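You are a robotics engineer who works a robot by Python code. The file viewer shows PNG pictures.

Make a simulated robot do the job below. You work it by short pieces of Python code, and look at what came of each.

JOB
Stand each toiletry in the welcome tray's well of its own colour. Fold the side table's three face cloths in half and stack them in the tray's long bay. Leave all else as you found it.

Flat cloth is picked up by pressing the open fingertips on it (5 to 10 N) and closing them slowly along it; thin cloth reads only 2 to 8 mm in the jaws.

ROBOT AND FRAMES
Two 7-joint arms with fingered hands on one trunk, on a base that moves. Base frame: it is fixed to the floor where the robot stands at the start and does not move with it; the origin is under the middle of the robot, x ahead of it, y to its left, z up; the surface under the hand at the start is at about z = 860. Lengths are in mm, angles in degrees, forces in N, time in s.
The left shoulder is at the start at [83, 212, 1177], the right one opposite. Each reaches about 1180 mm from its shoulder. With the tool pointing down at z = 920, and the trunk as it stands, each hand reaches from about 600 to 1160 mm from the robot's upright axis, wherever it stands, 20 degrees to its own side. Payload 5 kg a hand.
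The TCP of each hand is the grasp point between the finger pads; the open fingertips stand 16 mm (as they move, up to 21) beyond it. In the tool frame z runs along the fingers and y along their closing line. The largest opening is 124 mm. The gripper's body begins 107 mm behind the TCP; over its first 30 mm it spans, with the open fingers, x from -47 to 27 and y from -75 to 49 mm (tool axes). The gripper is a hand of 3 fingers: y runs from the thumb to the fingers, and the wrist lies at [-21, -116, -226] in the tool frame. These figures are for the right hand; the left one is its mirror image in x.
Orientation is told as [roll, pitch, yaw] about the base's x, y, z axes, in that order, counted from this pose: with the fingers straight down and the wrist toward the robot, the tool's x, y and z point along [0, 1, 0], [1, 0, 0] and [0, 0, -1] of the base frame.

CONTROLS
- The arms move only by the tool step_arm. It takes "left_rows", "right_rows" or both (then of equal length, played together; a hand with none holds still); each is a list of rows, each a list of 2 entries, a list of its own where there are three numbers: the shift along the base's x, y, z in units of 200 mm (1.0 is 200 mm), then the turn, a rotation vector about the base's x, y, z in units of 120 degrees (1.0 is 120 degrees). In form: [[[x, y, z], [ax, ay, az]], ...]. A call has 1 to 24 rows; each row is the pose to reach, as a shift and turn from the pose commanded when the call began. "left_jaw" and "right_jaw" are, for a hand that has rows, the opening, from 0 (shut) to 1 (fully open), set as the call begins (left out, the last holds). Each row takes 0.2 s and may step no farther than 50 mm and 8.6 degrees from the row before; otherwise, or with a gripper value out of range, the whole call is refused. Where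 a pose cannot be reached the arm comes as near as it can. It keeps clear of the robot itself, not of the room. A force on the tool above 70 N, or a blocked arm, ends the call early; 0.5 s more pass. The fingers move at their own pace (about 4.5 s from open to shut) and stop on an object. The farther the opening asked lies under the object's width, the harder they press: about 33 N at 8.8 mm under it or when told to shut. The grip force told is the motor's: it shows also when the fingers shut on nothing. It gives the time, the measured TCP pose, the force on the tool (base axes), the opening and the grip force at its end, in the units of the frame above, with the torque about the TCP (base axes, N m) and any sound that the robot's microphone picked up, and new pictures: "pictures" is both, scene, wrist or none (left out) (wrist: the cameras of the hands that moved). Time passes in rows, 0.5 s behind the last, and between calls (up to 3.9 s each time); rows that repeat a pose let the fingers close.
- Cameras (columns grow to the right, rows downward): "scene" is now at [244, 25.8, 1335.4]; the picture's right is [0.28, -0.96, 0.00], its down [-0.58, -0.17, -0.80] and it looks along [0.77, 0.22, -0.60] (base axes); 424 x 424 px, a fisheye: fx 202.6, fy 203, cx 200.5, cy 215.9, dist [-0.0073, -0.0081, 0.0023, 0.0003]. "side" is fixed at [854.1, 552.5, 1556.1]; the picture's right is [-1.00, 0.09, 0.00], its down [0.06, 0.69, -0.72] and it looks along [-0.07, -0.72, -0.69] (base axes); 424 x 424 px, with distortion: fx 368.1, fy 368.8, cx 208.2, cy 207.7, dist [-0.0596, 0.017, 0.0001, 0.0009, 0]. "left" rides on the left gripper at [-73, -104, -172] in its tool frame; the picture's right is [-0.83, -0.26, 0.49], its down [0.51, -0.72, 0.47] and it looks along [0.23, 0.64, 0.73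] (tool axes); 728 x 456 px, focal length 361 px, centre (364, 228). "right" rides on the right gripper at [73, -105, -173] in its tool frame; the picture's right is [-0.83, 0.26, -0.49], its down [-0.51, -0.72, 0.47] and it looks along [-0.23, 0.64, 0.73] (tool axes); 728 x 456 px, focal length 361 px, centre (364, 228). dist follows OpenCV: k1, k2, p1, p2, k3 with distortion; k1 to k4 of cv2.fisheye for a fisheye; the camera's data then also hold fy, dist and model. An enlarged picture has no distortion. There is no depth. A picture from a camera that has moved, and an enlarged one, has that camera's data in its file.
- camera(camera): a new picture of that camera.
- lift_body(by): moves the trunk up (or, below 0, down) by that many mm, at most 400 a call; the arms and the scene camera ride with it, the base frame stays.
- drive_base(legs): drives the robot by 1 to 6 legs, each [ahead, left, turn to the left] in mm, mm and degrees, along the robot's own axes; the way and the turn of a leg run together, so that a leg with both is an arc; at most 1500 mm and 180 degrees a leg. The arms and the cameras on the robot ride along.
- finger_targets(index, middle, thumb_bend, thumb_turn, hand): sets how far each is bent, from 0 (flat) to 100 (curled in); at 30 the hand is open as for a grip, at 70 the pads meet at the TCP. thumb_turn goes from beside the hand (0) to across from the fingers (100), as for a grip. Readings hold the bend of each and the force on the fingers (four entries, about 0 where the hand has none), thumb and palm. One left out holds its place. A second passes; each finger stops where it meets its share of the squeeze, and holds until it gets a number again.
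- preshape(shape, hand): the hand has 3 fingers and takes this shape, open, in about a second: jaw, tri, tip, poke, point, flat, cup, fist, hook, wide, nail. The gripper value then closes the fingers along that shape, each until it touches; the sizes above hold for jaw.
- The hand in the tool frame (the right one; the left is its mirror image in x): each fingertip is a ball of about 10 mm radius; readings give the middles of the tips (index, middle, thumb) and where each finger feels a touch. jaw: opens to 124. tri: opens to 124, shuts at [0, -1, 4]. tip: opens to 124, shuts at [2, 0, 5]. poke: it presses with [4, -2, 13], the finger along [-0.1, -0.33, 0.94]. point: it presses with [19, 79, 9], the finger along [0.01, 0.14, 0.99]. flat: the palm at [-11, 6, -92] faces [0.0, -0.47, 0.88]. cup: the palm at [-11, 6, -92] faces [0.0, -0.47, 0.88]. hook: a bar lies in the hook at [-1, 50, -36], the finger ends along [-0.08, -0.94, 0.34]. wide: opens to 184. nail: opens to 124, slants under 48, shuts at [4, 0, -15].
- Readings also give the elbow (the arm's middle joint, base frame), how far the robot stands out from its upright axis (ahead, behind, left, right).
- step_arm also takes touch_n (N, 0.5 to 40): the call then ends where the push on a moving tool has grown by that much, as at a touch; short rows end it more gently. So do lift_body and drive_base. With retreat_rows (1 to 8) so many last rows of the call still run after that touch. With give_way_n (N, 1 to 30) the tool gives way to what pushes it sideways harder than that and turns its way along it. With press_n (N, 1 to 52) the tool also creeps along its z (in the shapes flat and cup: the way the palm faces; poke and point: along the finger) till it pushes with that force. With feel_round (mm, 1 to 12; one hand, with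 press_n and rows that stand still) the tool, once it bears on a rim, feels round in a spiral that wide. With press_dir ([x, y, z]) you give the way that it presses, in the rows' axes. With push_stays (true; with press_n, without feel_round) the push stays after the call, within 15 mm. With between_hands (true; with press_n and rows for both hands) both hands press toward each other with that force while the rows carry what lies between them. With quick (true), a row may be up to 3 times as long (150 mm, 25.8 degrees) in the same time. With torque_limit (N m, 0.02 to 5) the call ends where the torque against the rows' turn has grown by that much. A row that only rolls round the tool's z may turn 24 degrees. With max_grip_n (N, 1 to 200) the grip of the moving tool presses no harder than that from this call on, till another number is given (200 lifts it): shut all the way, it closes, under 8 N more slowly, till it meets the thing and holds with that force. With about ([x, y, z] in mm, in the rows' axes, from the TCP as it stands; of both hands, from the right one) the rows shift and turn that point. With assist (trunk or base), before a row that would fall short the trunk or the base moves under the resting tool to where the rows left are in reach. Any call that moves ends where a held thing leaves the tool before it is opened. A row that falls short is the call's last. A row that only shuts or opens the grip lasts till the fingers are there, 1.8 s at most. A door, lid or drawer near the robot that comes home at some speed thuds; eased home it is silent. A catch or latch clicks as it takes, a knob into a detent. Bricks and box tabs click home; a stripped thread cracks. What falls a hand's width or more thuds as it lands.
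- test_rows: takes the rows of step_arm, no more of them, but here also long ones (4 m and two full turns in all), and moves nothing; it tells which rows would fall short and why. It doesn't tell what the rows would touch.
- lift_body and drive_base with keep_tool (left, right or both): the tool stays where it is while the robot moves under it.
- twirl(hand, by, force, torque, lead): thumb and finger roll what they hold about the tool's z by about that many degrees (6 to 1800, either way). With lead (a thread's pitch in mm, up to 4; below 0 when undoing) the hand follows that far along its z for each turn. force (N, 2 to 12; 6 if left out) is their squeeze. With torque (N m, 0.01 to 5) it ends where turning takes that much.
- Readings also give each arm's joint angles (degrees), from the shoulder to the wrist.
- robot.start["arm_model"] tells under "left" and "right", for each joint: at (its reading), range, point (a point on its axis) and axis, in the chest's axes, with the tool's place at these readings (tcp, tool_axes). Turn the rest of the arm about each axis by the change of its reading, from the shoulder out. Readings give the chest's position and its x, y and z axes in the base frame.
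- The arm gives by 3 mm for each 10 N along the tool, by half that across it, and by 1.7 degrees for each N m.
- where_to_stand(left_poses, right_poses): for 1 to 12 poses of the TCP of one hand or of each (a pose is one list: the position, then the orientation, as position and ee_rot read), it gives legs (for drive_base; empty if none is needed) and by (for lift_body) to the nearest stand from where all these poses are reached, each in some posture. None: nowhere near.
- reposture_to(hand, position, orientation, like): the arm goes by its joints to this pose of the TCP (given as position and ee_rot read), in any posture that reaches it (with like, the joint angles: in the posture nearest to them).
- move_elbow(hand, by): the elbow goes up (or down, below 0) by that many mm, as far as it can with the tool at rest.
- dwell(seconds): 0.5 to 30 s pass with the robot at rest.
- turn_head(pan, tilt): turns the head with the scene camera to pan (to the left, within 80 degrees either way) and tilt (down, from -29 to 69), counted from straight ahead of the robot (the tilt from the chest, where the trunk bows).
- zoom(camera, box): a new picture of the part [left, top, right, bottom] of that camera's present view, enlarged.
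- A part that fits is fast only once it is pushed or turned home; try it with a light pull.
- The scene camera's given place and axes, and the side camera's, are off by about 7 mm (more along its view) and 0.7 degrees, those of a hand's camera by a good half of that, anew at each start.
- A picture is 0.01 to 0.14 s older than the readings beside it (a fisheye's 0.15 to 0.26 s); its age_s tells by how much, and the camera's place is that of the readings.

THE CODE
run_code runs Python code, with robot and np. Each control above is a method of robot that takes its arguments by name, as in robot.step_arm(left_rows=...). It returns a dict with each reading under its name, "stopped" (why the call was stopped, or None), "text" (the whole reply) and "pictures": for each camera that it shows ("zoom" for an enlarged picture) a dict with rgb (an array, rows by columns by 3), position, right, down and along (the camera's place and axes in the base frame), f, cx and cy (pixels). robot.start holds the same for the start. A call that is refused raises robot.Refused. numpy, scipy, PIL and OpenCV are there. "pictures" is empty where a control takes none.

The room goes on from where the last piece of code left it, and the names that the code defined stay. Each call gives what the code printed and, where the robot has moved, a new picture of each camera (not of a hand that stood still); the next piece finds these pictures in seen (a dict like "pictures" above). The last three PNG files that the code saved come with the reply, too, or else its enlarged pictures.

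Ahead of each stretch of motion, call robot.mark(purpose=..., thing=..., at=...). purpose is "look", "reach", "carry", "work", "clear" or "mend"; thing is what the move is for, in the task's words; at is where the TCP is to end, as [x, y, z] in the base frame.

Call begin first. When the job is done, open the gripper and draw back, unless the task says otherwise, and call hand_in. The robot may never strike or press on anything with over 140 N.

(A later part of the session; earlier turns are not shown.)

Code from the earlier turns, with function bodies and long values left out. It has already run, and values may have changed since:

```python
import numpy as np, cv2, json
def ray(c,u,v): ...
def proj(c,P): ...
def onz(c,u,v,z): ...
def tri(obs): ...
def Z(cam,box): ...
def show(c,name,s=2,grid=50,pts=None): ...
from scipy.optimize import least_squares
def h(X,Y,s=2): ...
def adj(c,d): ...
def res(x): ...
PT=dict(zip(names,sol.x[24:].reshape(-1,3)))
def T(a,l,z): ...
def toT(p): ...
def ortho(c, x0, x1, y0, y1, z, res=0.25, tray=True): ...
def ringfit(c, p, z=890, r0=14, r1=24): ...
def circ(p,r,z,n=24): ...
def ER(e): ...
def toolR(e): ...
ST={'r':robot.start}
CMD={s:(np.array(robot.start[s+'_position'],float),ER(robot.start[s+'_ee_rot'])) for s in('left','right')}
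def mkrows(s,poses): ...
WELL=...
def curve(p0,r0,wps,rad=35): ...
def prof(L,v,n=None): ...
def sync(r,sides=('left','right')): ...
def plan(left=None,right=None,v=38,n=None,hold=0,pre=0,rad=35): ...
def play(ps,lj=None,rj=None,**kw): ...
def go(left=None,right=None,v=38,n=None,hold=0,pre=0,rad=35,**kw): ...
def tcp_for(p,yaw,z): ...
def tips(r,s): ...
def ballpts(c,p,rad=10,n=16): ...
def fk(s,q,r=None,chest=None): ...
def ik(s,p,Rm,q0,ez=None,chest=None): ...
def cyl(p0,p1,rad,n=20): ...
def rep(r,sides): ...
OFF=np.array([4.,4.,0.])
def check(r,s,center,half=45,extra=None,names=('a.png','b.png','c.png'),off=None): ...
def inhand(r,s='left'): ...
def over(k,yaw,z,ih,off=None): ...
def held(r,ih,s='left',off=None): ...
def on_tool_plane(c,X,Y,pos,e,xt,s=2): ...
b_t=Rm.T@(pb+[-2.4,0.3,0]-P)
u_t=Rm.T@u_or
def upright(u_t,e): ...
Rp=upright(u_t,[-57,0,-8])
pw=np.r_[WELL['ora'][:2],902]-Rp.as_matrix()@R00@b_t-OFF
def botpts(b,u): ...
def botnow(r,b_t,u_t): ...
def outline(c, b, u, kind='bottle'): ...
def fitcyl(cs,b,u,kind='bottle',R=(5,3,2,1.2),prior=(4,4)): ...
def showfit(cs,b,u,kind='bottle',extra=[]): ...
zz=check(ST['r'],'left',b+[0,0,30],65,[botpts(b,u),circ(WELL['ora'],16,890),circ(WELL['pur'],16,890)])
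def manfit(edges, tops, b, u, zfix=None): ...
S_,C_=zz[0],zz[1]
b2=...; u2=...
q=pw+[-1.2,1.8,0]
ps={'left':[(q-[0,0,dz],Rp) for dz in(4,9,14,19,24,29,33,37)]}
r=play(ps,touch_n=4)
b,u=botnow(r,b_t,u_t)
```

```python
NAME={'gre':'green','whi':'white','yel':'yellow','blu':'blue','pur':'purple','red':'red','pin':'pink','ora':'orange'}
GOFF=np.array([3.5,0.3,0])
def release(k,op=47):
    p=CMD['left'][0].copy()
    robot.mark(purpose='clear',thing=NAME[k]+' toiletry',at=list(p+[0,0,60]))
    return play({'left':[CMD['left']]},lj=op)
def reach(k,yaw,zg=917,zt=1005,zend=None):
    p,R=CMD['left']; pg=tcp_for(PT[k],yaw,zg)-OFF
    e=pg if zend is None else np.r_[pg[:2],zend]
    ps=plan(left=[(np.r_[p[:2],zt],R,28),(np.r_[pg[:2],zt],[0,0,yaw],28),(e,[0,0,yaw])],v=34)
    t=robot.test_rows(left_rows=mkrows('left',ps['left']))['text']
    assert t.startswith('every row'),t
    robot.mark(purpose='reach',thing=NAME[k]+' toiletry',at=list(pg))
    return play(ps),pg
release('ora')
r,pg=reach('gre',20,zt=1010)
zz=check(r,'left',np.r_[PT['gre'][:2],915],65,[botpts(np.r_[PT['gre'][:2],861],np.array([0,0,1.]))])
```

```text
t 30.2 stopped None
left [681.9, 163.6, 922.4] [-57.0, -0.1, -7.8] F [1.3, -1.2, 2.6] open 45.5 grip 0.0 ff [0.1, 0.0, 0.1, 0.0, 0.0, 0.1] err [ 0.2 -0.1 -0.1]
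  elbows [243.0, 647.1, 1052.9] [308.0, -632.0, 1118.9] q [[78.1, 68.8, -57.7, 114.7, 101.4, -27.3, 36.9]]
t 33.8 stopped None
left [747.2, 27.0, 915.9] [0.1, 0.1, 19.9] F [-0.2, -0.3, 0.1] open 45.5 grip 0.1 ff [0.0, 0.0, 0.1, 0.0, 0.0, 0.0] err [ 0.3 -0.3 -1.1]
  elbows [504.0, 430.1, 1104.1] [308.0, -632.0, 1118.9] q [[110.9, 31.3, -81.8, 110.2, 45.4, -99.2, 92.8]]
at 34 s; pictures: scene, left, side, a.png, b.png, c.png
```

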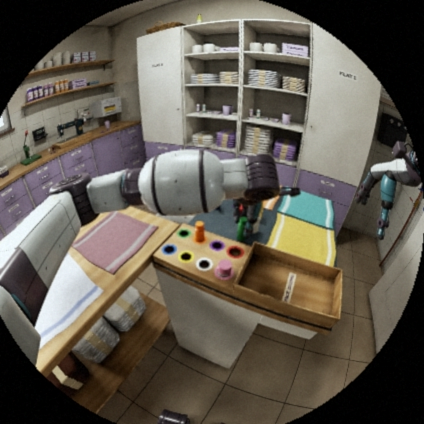

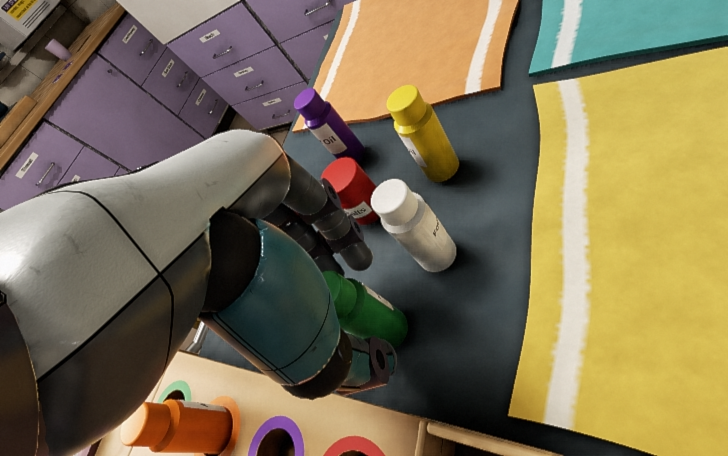

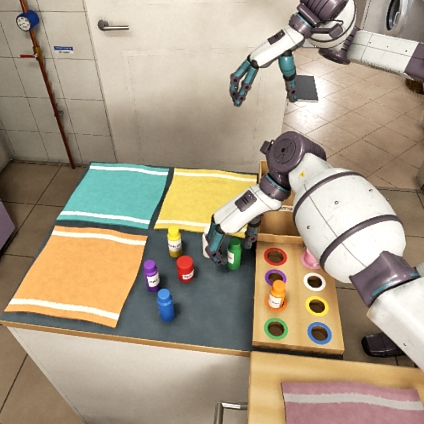

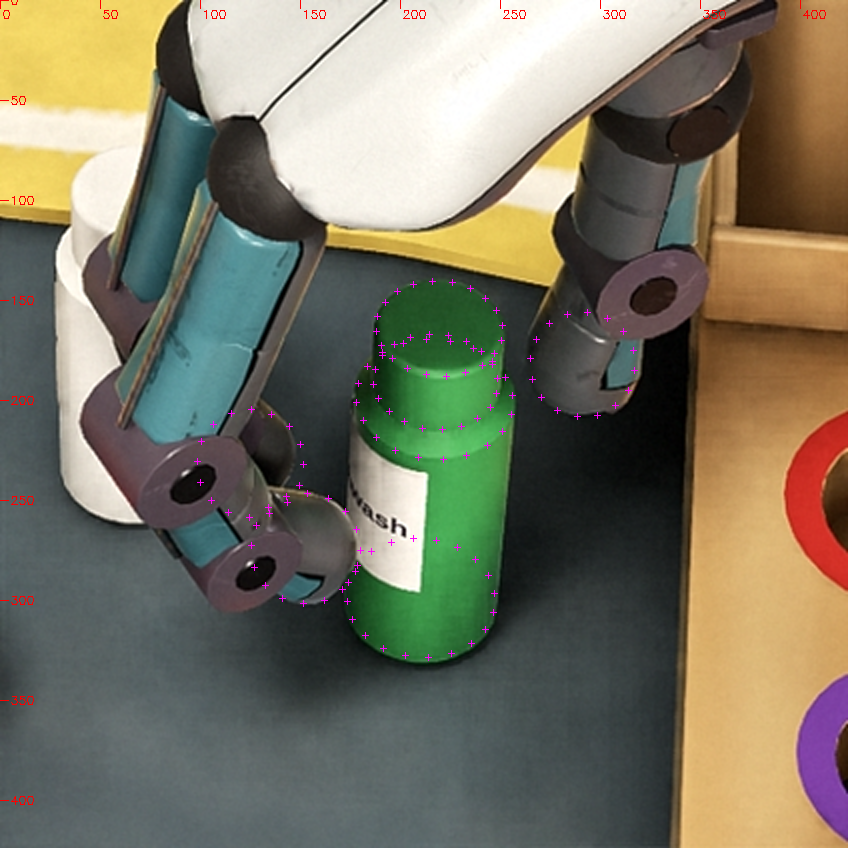

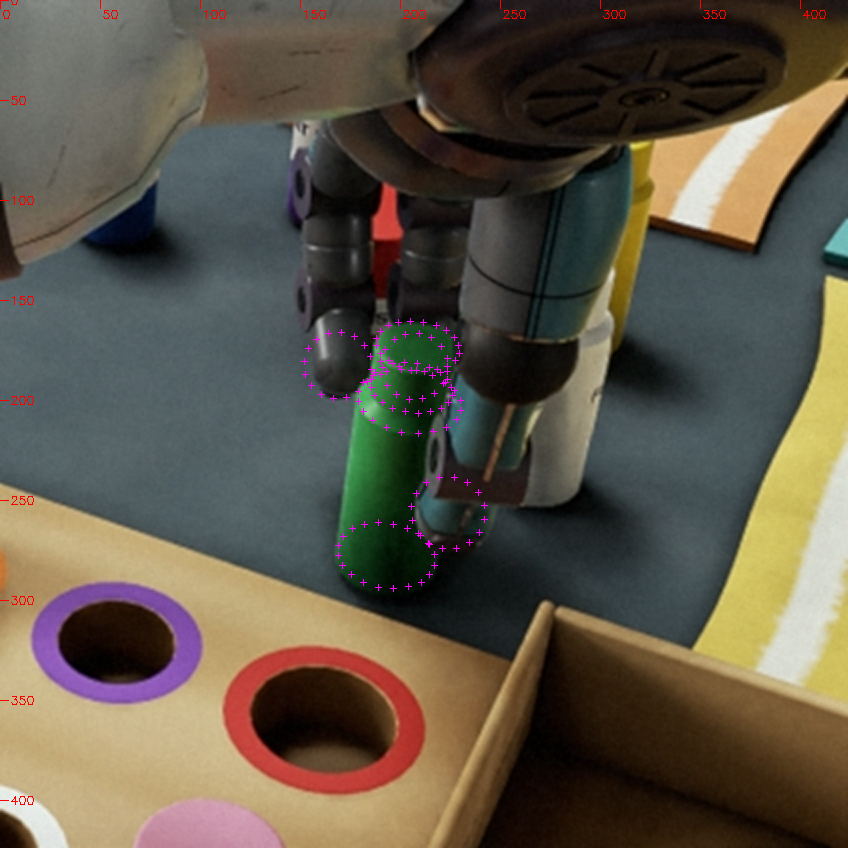

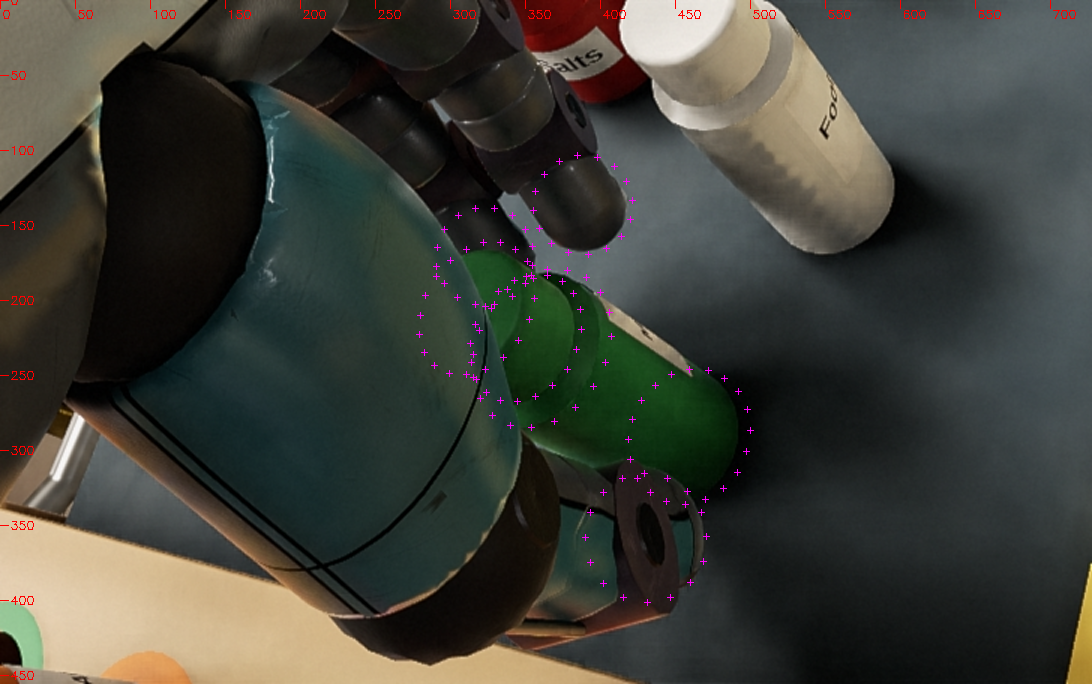

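```python
def prof(L,v,n=None):
    if n is None: n=int(min(24,max(2,np.ceil(L/v)+2)))
    w=np.ones(n)
    if n>=8: w[0]=.4;w[1]=.8;w[-3]=.85;w[-2]=.45;w[-1]=.07
    elif n>=5: w[0]=.4;w[1]=.8;w[-2]=.65;w[-1]=.2
    elif n>=3: w[0]=.7;w[-1]=.5
    return np.cumsum(w)/w.sum()
HB={}
def grip():
    r=play({'left':[CMD['left']]},lj=0,max_grip_n=12); print(r['left_fingertips'],inhand(r).round(1))
    assert 14<r['left_opening']<32 and min(r['left_finger forces'][:2])>1
    ih=inhand(r); HB['b']=np.r_[ih[:2],r['left_position'][2]-861.5]; return r
def carry(k,yaw,zb=968,corr=(0,0)):
    p,R=CMD['left']; Rm=toolR([0,0,yaw]); pw=np.r_[WELL[k][:2]+np.array(corr),898]-Rm@HB['b']-OFF; zt=zb+HB['b'][2]
    ps=plan(left=[(np.r_[p[:2],zt],R,25),(np.r_[pw[:2],zt],[0,0,yaw],25),(pw,[0,0,yaw])],v=33)
    t=robot.test_rows(left_rows=mkrows('left',ps['left']+[(pw-[0,0,30],ER([0,0,yaw]))]))['text']
    assert t.startswith('every row'),t
    robot.mark(purpose='carry',thing=NAME[k]+' toiletry',at=list(pw-[0,0,29]))
    r=play(ps); b,u=botnow(r,HB['b'],np.array([0,0,-1.])); print('pred',b.round(1),'well',WELL[k].round(1),r['left_fingertips'])
    return r,b,u
def hover_check(k,r,b,u,kind='bottle'):
    global zz
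    zz=check(r,'left',b+[0,0,30],62,[botpts(b,u)])
    b2,u2=fitcyl(zz[:2],b,u,kind,R=(2.5,1.8,1.2),prior=(2,2))
    showfit(zz[:2],b2,u2,kind,extra=[circ(WELL[k],16 if kind=='bottle' else 19,890)]); print('miss',(b2-WELL[k]).round(1)); return b2,u2
grip()
r,b,u=carry('gre',0)
b2,u2=hover_check('gre',r,b,u)
```

```text
t 35.5 stopped None
left [746.6, 27.0, 917.1] [0.0, 0.2, 19.9] F [-0.6, -0.1, 0.9] open 18.2 grip 9.3 ff [3.4, 4.8, 0.0, 0.0, 9.2, 0.0] err [-0.3 -0.3  0.1]
  elbows [504.0, 430.1, 1104.1] [308.0, -632.0, 1118.9] q [[110.9, 31.4, -81.7, 110.2, 45.5, -99.1, 92.8]]
[[-9.3, 17.9, 5.0], [16.4, 18.3, 5.4], [-1.1, -22.4, 4.0]] [ 3.8 -0.4 22.5]
t 38.4 stopped None
left [691.0, 209.5, 953.0] [0.0, 0.0, -0.2] F [0.1, 0.0, -0.4] open 18.4 grip 12.1 ff [6.5, 7.3, 0.1, 0.0, 12.2, 0.0] err [ 0.1 -0.8 -0.6]
  elbows [348.9, 608.1, 1126.1] [307.9, -631.2, 1118.8] q [[108.5, 59.8, -74.6, 124.5, 54.0, -80.4, 64.2]]
pred [694.6 217.3 897.4] well [694.5 218.1 890. ] [[-8.3, 18.4, 5.0], [16.4, 18.3, 5.4], [-1.1, -22.4, 4.0]]
fit bottom [693.9 218.5 898.2] tilt [ 1.2 -0.9] inl 0.71
miss [-0.6  0.4  8.2]
at 38 s; pictures: scene, left, side, c.png, a.png, b.png
```

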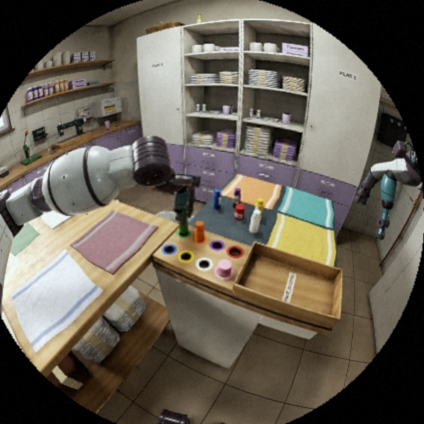

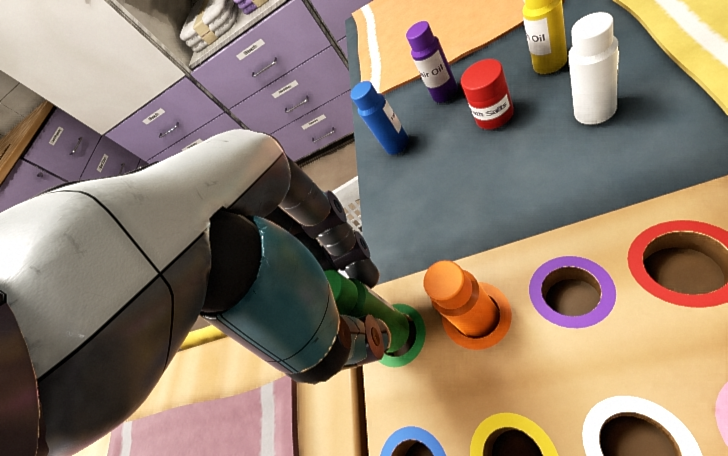

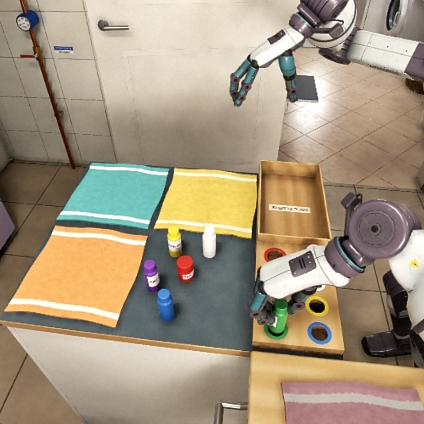

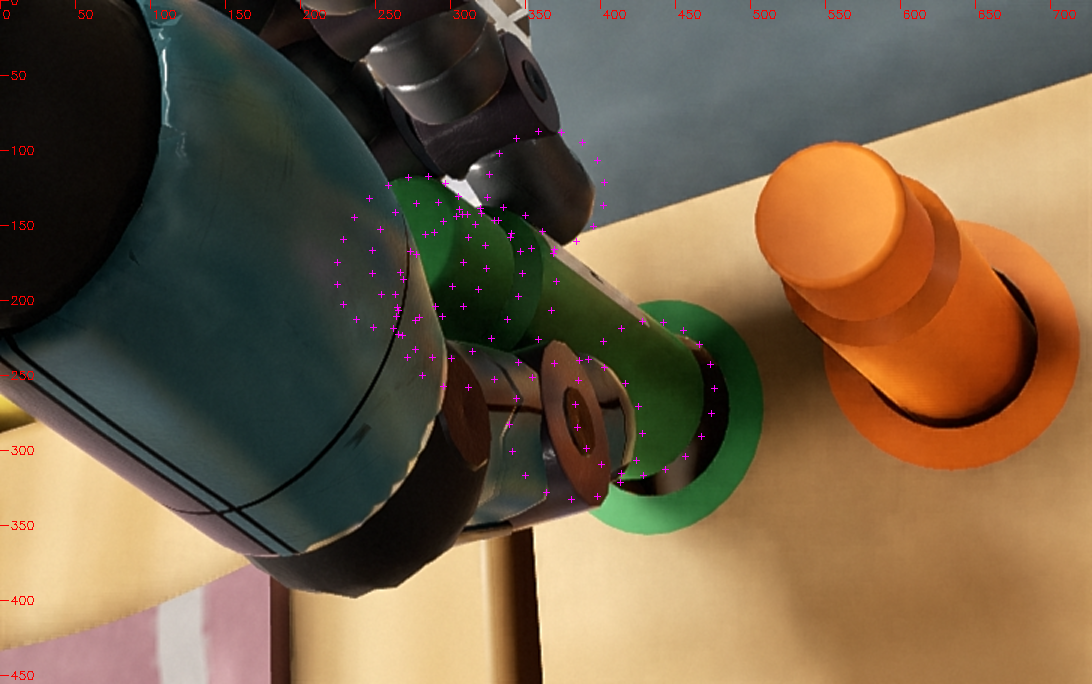

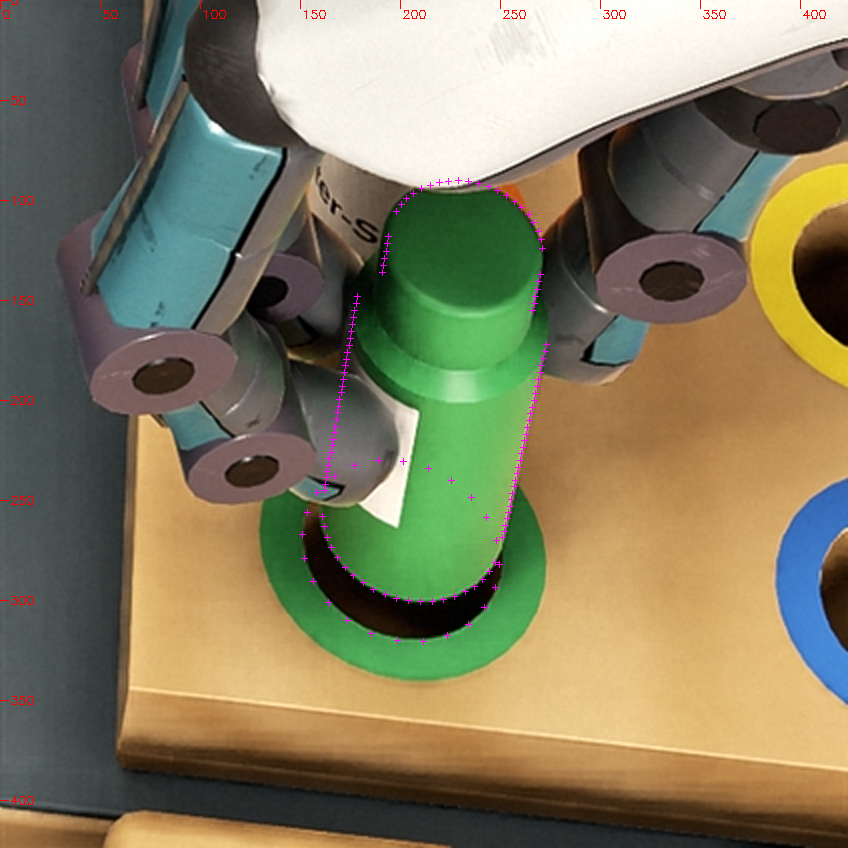

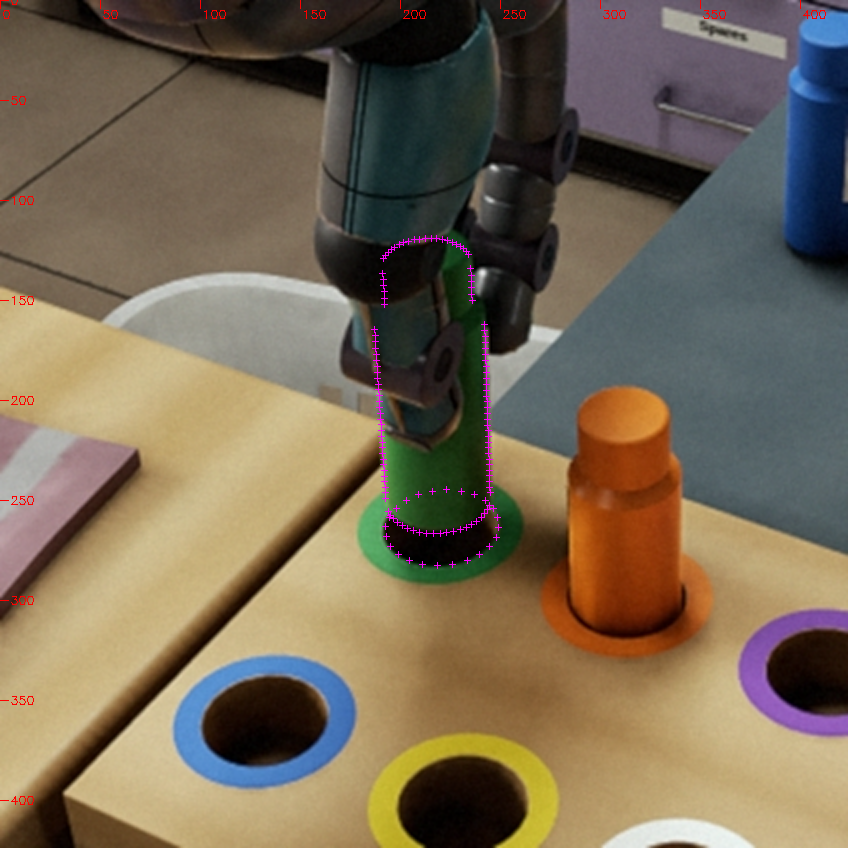

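```python
def insert(k,b2):
    r=ST['r']; p,R=CMD['left']; d=WELL[k][:2]-b2[:2]
    q=np.r_[np.array(r['left_position'][:2])+d,p[2]]
    zf=869.5+HB['b'][2]; dz=p[2]-(zf-3.5); n=int(np.ceil(dz/4.8))
    r=play({'left':[(q-[0,0,dz*(i+1)/n],R) for i in range(n)]},touch_n=4)
    zb=r['left_position'][2]-HB['b'][2]; print('bottom z',zb); assert zb<873, 'not seated'
    return r
insert('gre',b2); release('gre')
r,pg=reach('whi',20,zt=1000)
grip()
r,b,u=carry('whi',0,zb=940)
b2,u2=hover_check('whi',r,b,u)
```

```text
t 40.6 stopped stopped in row 7 (left hand): the force on the tool changed by as much as was asked; the commanded pose now lies on the row's line, as far along as the tool got
left [691.5, 208.2, 924.2] [0.0, 0.1, -0.1] F [-0.2, -0.1, 0.5] open 18.2 grip 12.5 ff [6.5, 7.6, 0.0, 0.0, 12.5, 0.1] err [0. 0. 0.]
  elbows [347.0, 607.0, 1112.9] [307.9, -631.2, 1118.8] q [[105.8, 59.7, -75.2, 124.4, 51.0, -78.7, 65.0]]
  !! stopped in row 7 (left hand): the force on the tool changed by as much as was asked; the commanded pose now lies on the row's line, as far along as the tool got
bottom z 868.6
t 42.0 stopped None
left [691.6, 208.2, 923.9] [0.0, 0.1, -0.1] F [-0.1, 0.0, 0.1] open 46.0 grip 0.1 ff [0.0, 0.1, 0.0, 0.1, 0.1, 0.0] err [ 0.1  0.  -0.3]
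  elbows [347.0, 607.0, 1111.8] [307.9, -631.2, 1118.8] q [[105.7, 59.7, -75.3, 124.4, 51.0, -78.7, 65.0]]
t 45.2 stopped None
left [798.8, -11.9, 917.3] [-0.1, 0.1, 19.9] F [-0.2, 0.0, 0.0] open 46.3 grip 0.1 ff [0.0, 0.0, 0.0, 0.0, 0.0, 0.1] err [-0.1  0.3  0.3]
  elbows [525.1, 381.0, 1099.0] [307.9, -630.7, 1118.0] q [[110.7, 24.9, -80.5, 99.9, 44.1, -97.2, 89.0]]
t 46.9 stopped None
left [798.9, -11.9, 917.1] [-0.1, 0.1, 19.9] F [-0.2, 0.0, 0.0] open 20.8 grip 12.7 ff [5.6, 4.0, 0.0, 0.0, 10.4, 0.1] err [0.  0.3 0.1]
  elbows [525.1, 381.0, 1099.0] [307.9, -630.7, 1118.0] q [[110.7, 24.9, -80.5, 99.9, 44.0, -97.2, 89.0]]
[[-9.4, 19.5, 5.8], [15.9, 19.5, 5.0], [0.0, -21.7, 2.9]] [ 3.2  0.7 22.6]
t 49.9 stopped None
left [582.0, 112.5, 953.5] [-0.3, 0.1, 0.0] F [0.0, -0.1, -0.3] open 20.6 grip 12.1 ff [6.2, 4.5, 0.1, 0.0, 10.6, 0.0] err [ 0.2  0.4 -0.1]
  elbows [398.0, 567.0, 1110.2] [308.0, -632.1, 1119.0] q [[107.6, 52.0, -74.8, 139.0, 50.7, -94.5, 81.2]]
pred [586.6 119.5 897.9] well [586.5 119.4 890. ] [[-8.4, 18.4, 4.8], [16.2, 19.7, 5.4], [0.1, -21.7, 3.9]]
fit bottom [587.3 119.5 897.9] tilt [-0.1 -1.5] inl 0.76
miss [0.8 0.1 7.9]
at 50 s; pictures: scene, left, side, c.png, a.png, b.png
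```

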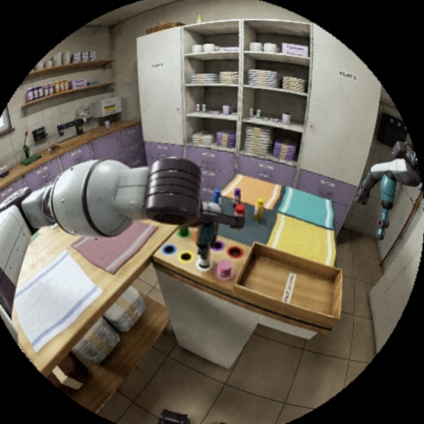

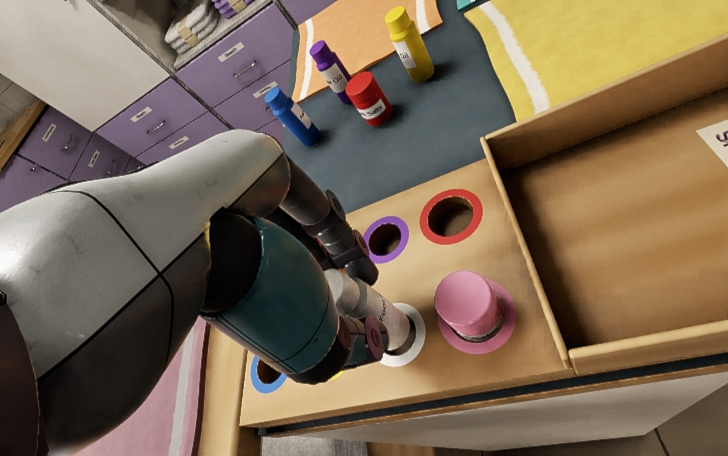

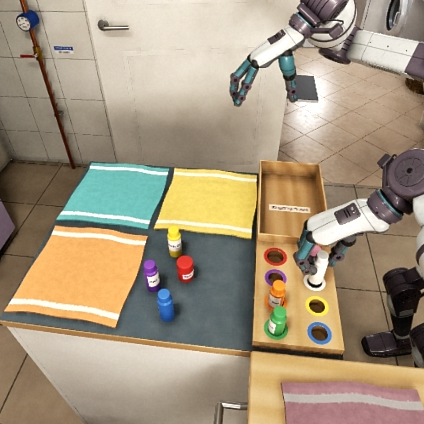

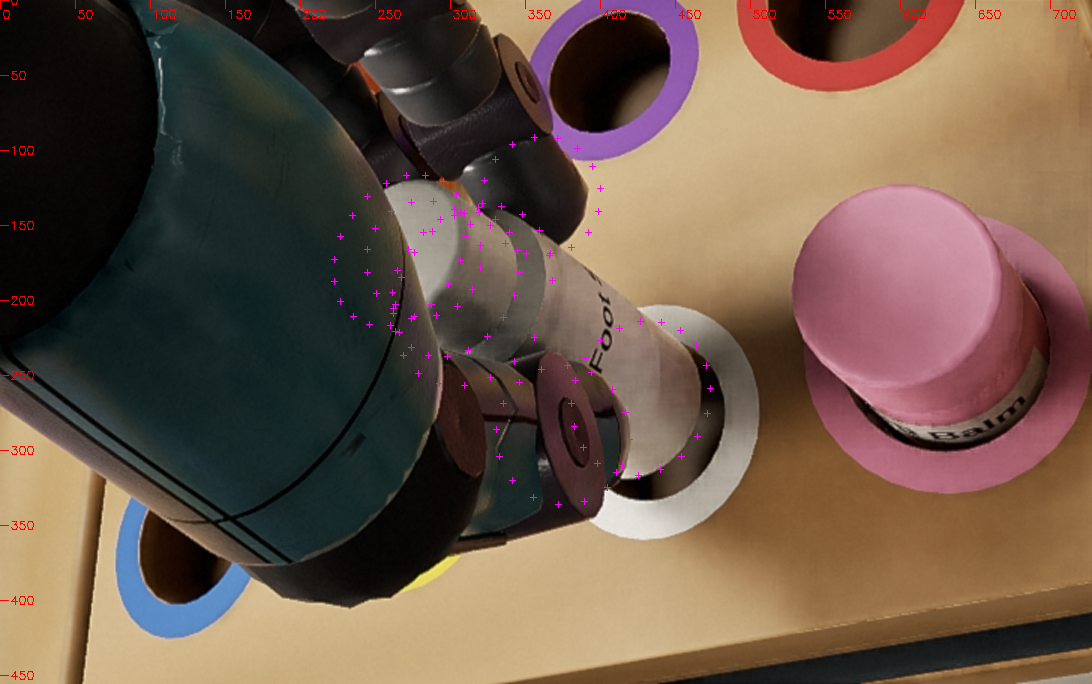

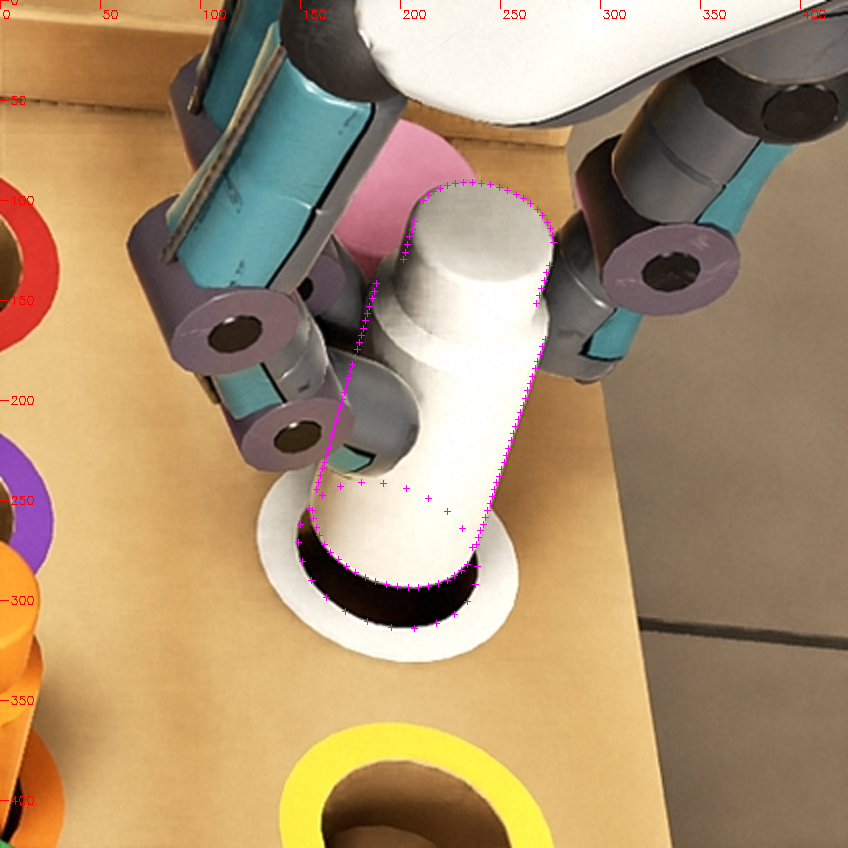

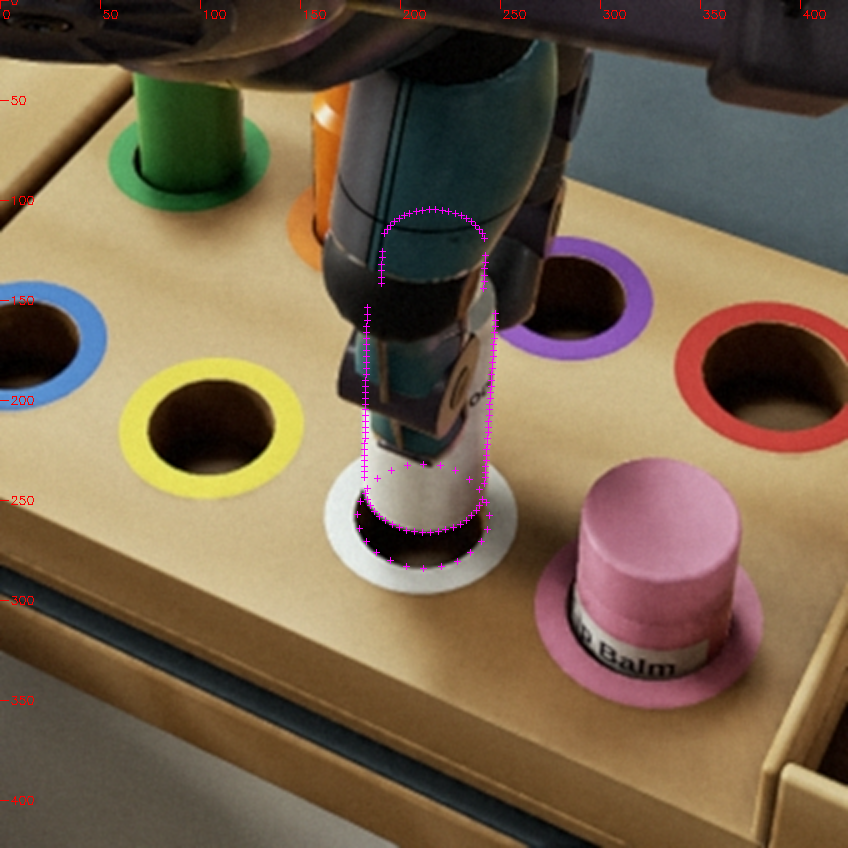

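```python
insert('whi',b2); release('whi')
r,pg=reach('yel',15,zt=1000)
grip()
r,b,u=carry('yel',19,zb=968)
b2,u2=hover_check('yel',r,b,u)
```

```text
t 52.0 stopped stopped in row 7 (left hand): the force on the tool changed by as much as was asked; the commanded pose now lies on the row's line, as far along as the tool got
left [581.5, 112.4, 924.5] [-0.3, 0.1, 0.0] F [-0.3, 0.0, 1.0] open 21.6 grip 12.1 ff [6.2, 4.8, 0.0, 0.0, 11.0, 0.0] err [0. 0. 0.]
  elbows [394.0, 568.9, 1097.1] [308.0, -632.1, 1119.0] q [[105.6, 52.3, -77.1, 138.9, 47.0, -92.8, 81.9]]
  !! stopped in row 7 (left hand): the force on the tool changed by as much as was asked; the commanded pose now lies on the row's line, as far along as the tool got
bottom z 868.9
t 53.5 stopped None
left [581.6, 112.4, 924.1] [-0.3, 0.1, 0.0] F [-0.1, -0.1, 0.1] open 45.8 grip 0.1 ff [0.0, 0.0, 0.0, 0.1, 0.1, 0.1] err [ 0.1  0.  -0.4]
  elbows [394.0, 568.9, 1097.1] [308.0, -631.0, 1119.1] q [[105.5, 52.3, -77.1, 138.9, 47.0, -92.8, 81.9]]
t 57.0 stopped None
left [878.3, -21.7, 916.9] [0.3, 0.0, 15.0] F [-0.2, -0.1, 0.0] open 46.1 grip 0.1 ff [0.0, 0.0, 0.0, 0.0, 0.0, 0.1] err [ 0.  -0.1 -0.1]
  elbows [537.1, 347.9, 1106.0] [308.0, -632.1, 1119.0] q [[111.7, 20.8, -80.2, 86.2, 44.2, -88.3, 77.8]]
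t 58.7 stopped None
left [878.2, -21.5, 917.4] [0.3, -0.1, 15.0] F [-0.1, 0.0, 0.0] open 20.8 grip 9.0 ff [3.9, 3.0, 0.0, 0.1, 7.7, 0.1] err [-0.1  0.1  0.4]
  elbows [536.8, 349.0, 1106.0] [308.0, -630.8, 1119.1] q [[111.7, 20.8, -80.2, 86.2, 44.1, -88.3, 77.8]]
[[-8.7, 19.5, 4.7], [15.8, 17.9, 4.5], [0.1, -24.0, 2.7]] [ 2.3 -0.9 23.2]
t 62.8 stopped None
left [596.8, 172.0, 953.1] [0.1, 0.2, 18.7] F [-0.1, 0.0, -0.6] open 21.4 grip 8.2 ff [5.1, 3.9, 0.1, 0.0, 8.2, 0.0] err [-0.4 -0.1 -0.8]
  elbows [381.9, 584.0, 1129.9] [307.9, -631.0, 1118.3] q [[111.4, 55.1, -78.4, 137.5, 51.5, -101.4, 94.4]]
pred [599.  177.9 897.2] well [599.6 177.9 890. ] [[-7.9, 17.6, 4.9], [16.0, 17.3, 5.4], [0.1, -24.0, 2.7]]
fit bottom [601.  176.  897.8] tilt [-1.2  0.1] inl 0.65
miss [ 1.4 -1.9  7.8]
at 63 s; pictures: scene, left, side, c.png, a.png, b.png
```

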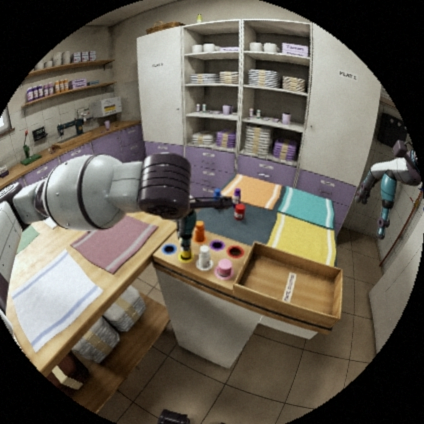

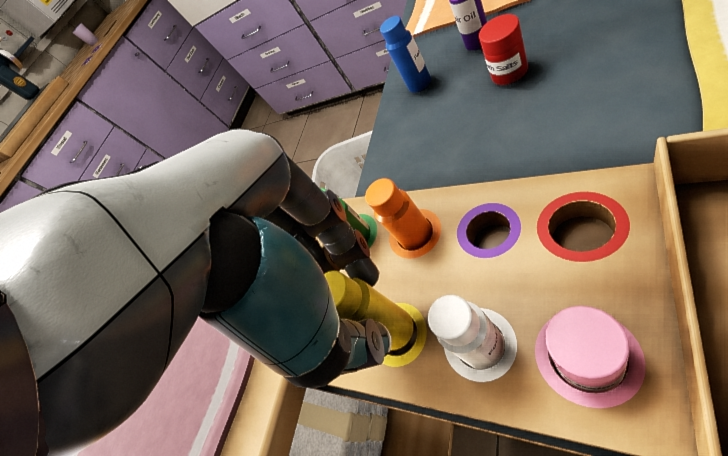

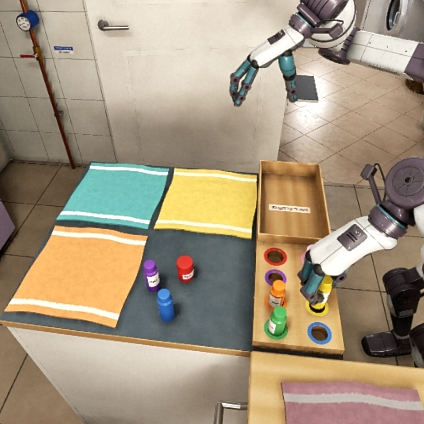

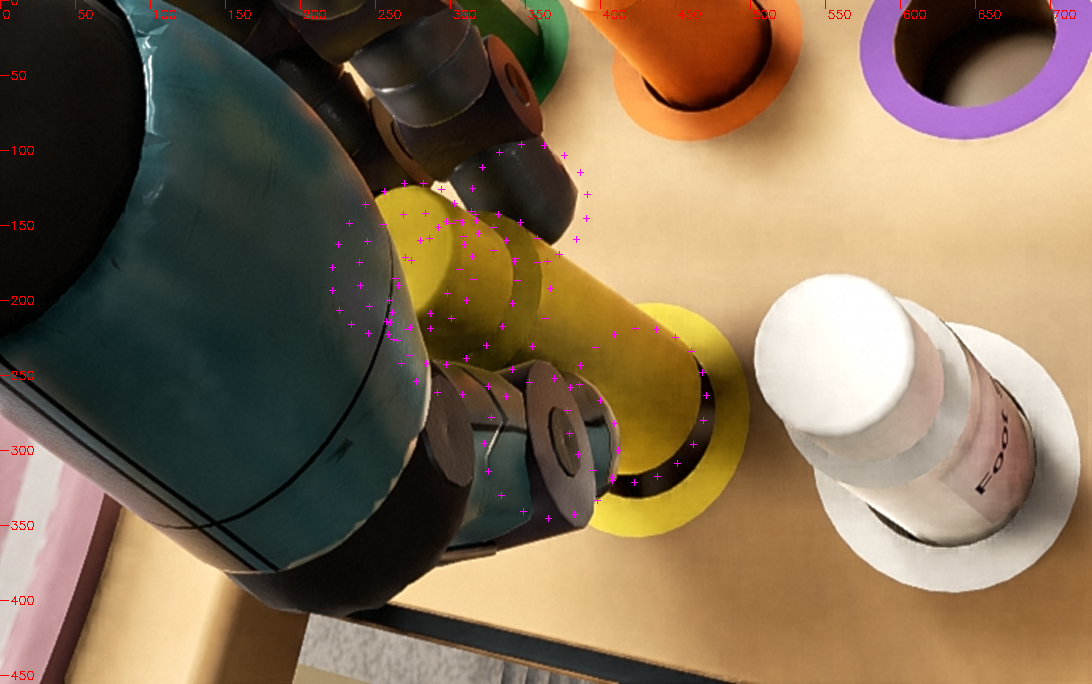

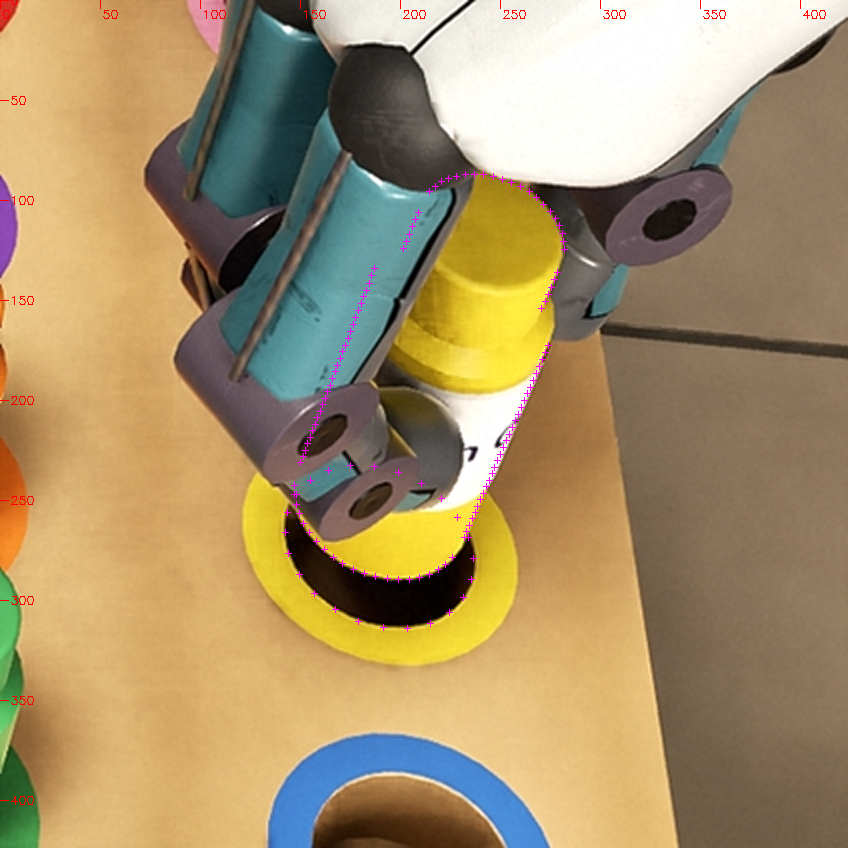

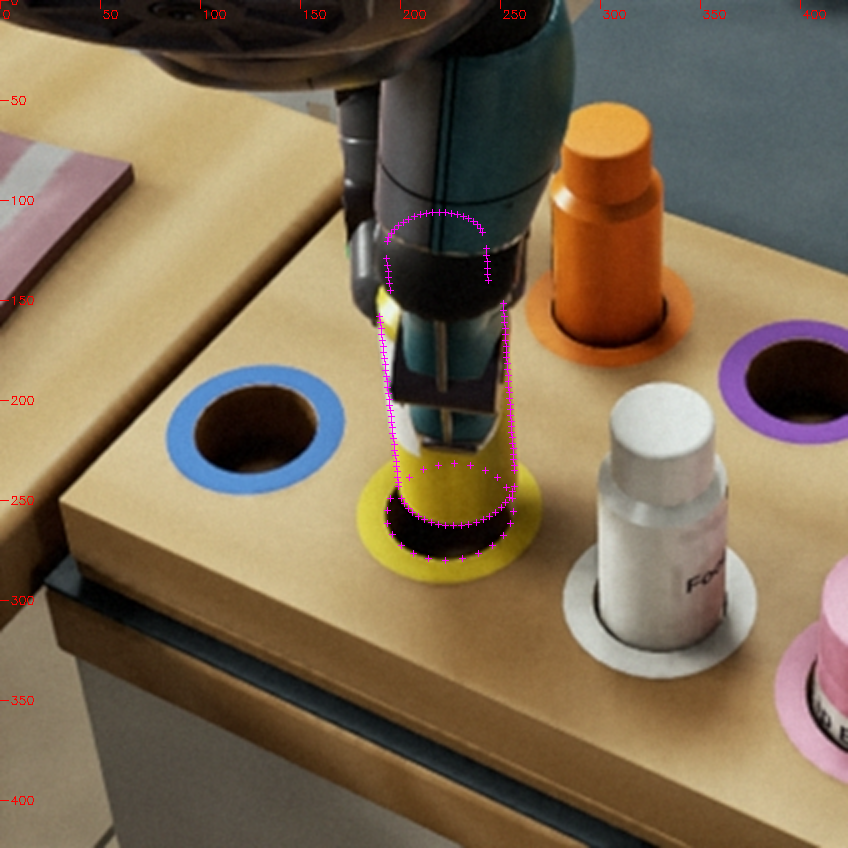

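```python
insert('yel',b2); release('yel')
r,pg=reach('blu',15,zt=1000)
grip()
r,b,u=carry('blu',19,zb=968,corr=(-0.7,0.7))
b2,u2=hover_check('blu',r,b,u)
```

```text
t 65.0 stopped stopped in row 7 (left hand): the force on the tool changed by as much as was asked; the commanded pose now lies on the row's line, as far along as the tool got
left [595.6, 174.0, 924.5] [0.0, 0.1, 18.7] F [-0.1, -0.2, 0.0] open 22.4 grip 9.4 ff [5.2, 3.9, 0.1, 0.0, 8.7, 0.1] err [0. 0. 0.]
  elbows [376.1, 586.9, 1115.0] [307.9, -631.0, 1118.3] q [[108.4, 55.6, -79.7, 137.6, 47.8, -99.9, 94.9]]
  !! stopped in row 7 (left hand): the force on the tool changed by as much as was asked; the commanded pose now lies on the row's line, as far along as the tool got
bottom z 868.6
t 66.4 stopped None
left [595.6, 173.9, 924.5] [0.0, 0.1, 18.7] F [0.0, -0.2, 0.2] open 47.0 grip 0.1 ff [0.0, 0.0, 0.0, 0.0, 0.0, 0.0] err [ 0.  -0.1  0. ]
  elbows [376.1, 586.9, 1115.0] [307.9, -631.0, 1118.3] q [[108.4, 55.6, -79.7, 137.6, 47.8, -99.9, 94.9]]
t 70.1 stopped None
left [902.3, 145.2, 916.7] [0.3, -0.1, 15.3] F [-0.1, -0.2, 0.2] open 47.2 grip 0.0 ff [0.1, 0.0, 0.1, 0.0, 0.0, 0.0] err [ 0.   0.7 -0.3]
  elbows [488.0, 461.9, 1112.8] [309.3, -631.1, 1118.0] q [[111.8, 35.6, -79.7, 89.1, 47.5, -80.7, 69.1]]
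t 72.0 stopped None
left [902.2, 145.1, 916.5] [0.3, -0.1, 15.3] F [-0.2, -0.1, 0.2] open 22.2 grip 12.3 ff [7.0, 5.2, 0.0, 0.1, 10.5, 0.0] err [-0.1  0.6 -0.5]
  elbows [488.0, 461.9, 1112.8] [309.3, -631.1, 1118.0] q [[111.8, 35.6, -79.7, 89.1, 47.5, -80.7, 69.2]]
[[-7.5, 19.5, 5.2], [14.6, 17.5, 5.0], [-0.6, -22.4, 3.2]] [ 1.8 -0.5 22.1]
t 75.7 stopped None
left [608.6, 231.8, 952.9] [0.1, 0.1, 19.2] F [-0.1, -0.1, -0.4] open 20.0 grip 11.1 ff [5.7, 4.9, 0.1, 0.0, 10.4, 0.0] err [-0.5  0.2 -0.1]
  elbows [327.8, 621.8, 1134.9] [308.0, -631.1, 1117.9] q [[109.8, 63.1, -76.6, 136.4, 51.4, -95.9, 87.9]]
pred [611.4 237.4 897.9] well [612.8 236.4 890. ] [[-9.0, 18.8, 5.1], [14.6, 17.5, 5.0], [0.3, -22.9, 3.4]]
fit bottom [612.3 236.7 897.8] tilt [-0.9 -0.2] inl 0.75
miss [-0.5  0.3  7.8]
at 76 s; pictures: scene, left, side, c.png, a.png, b.png
```

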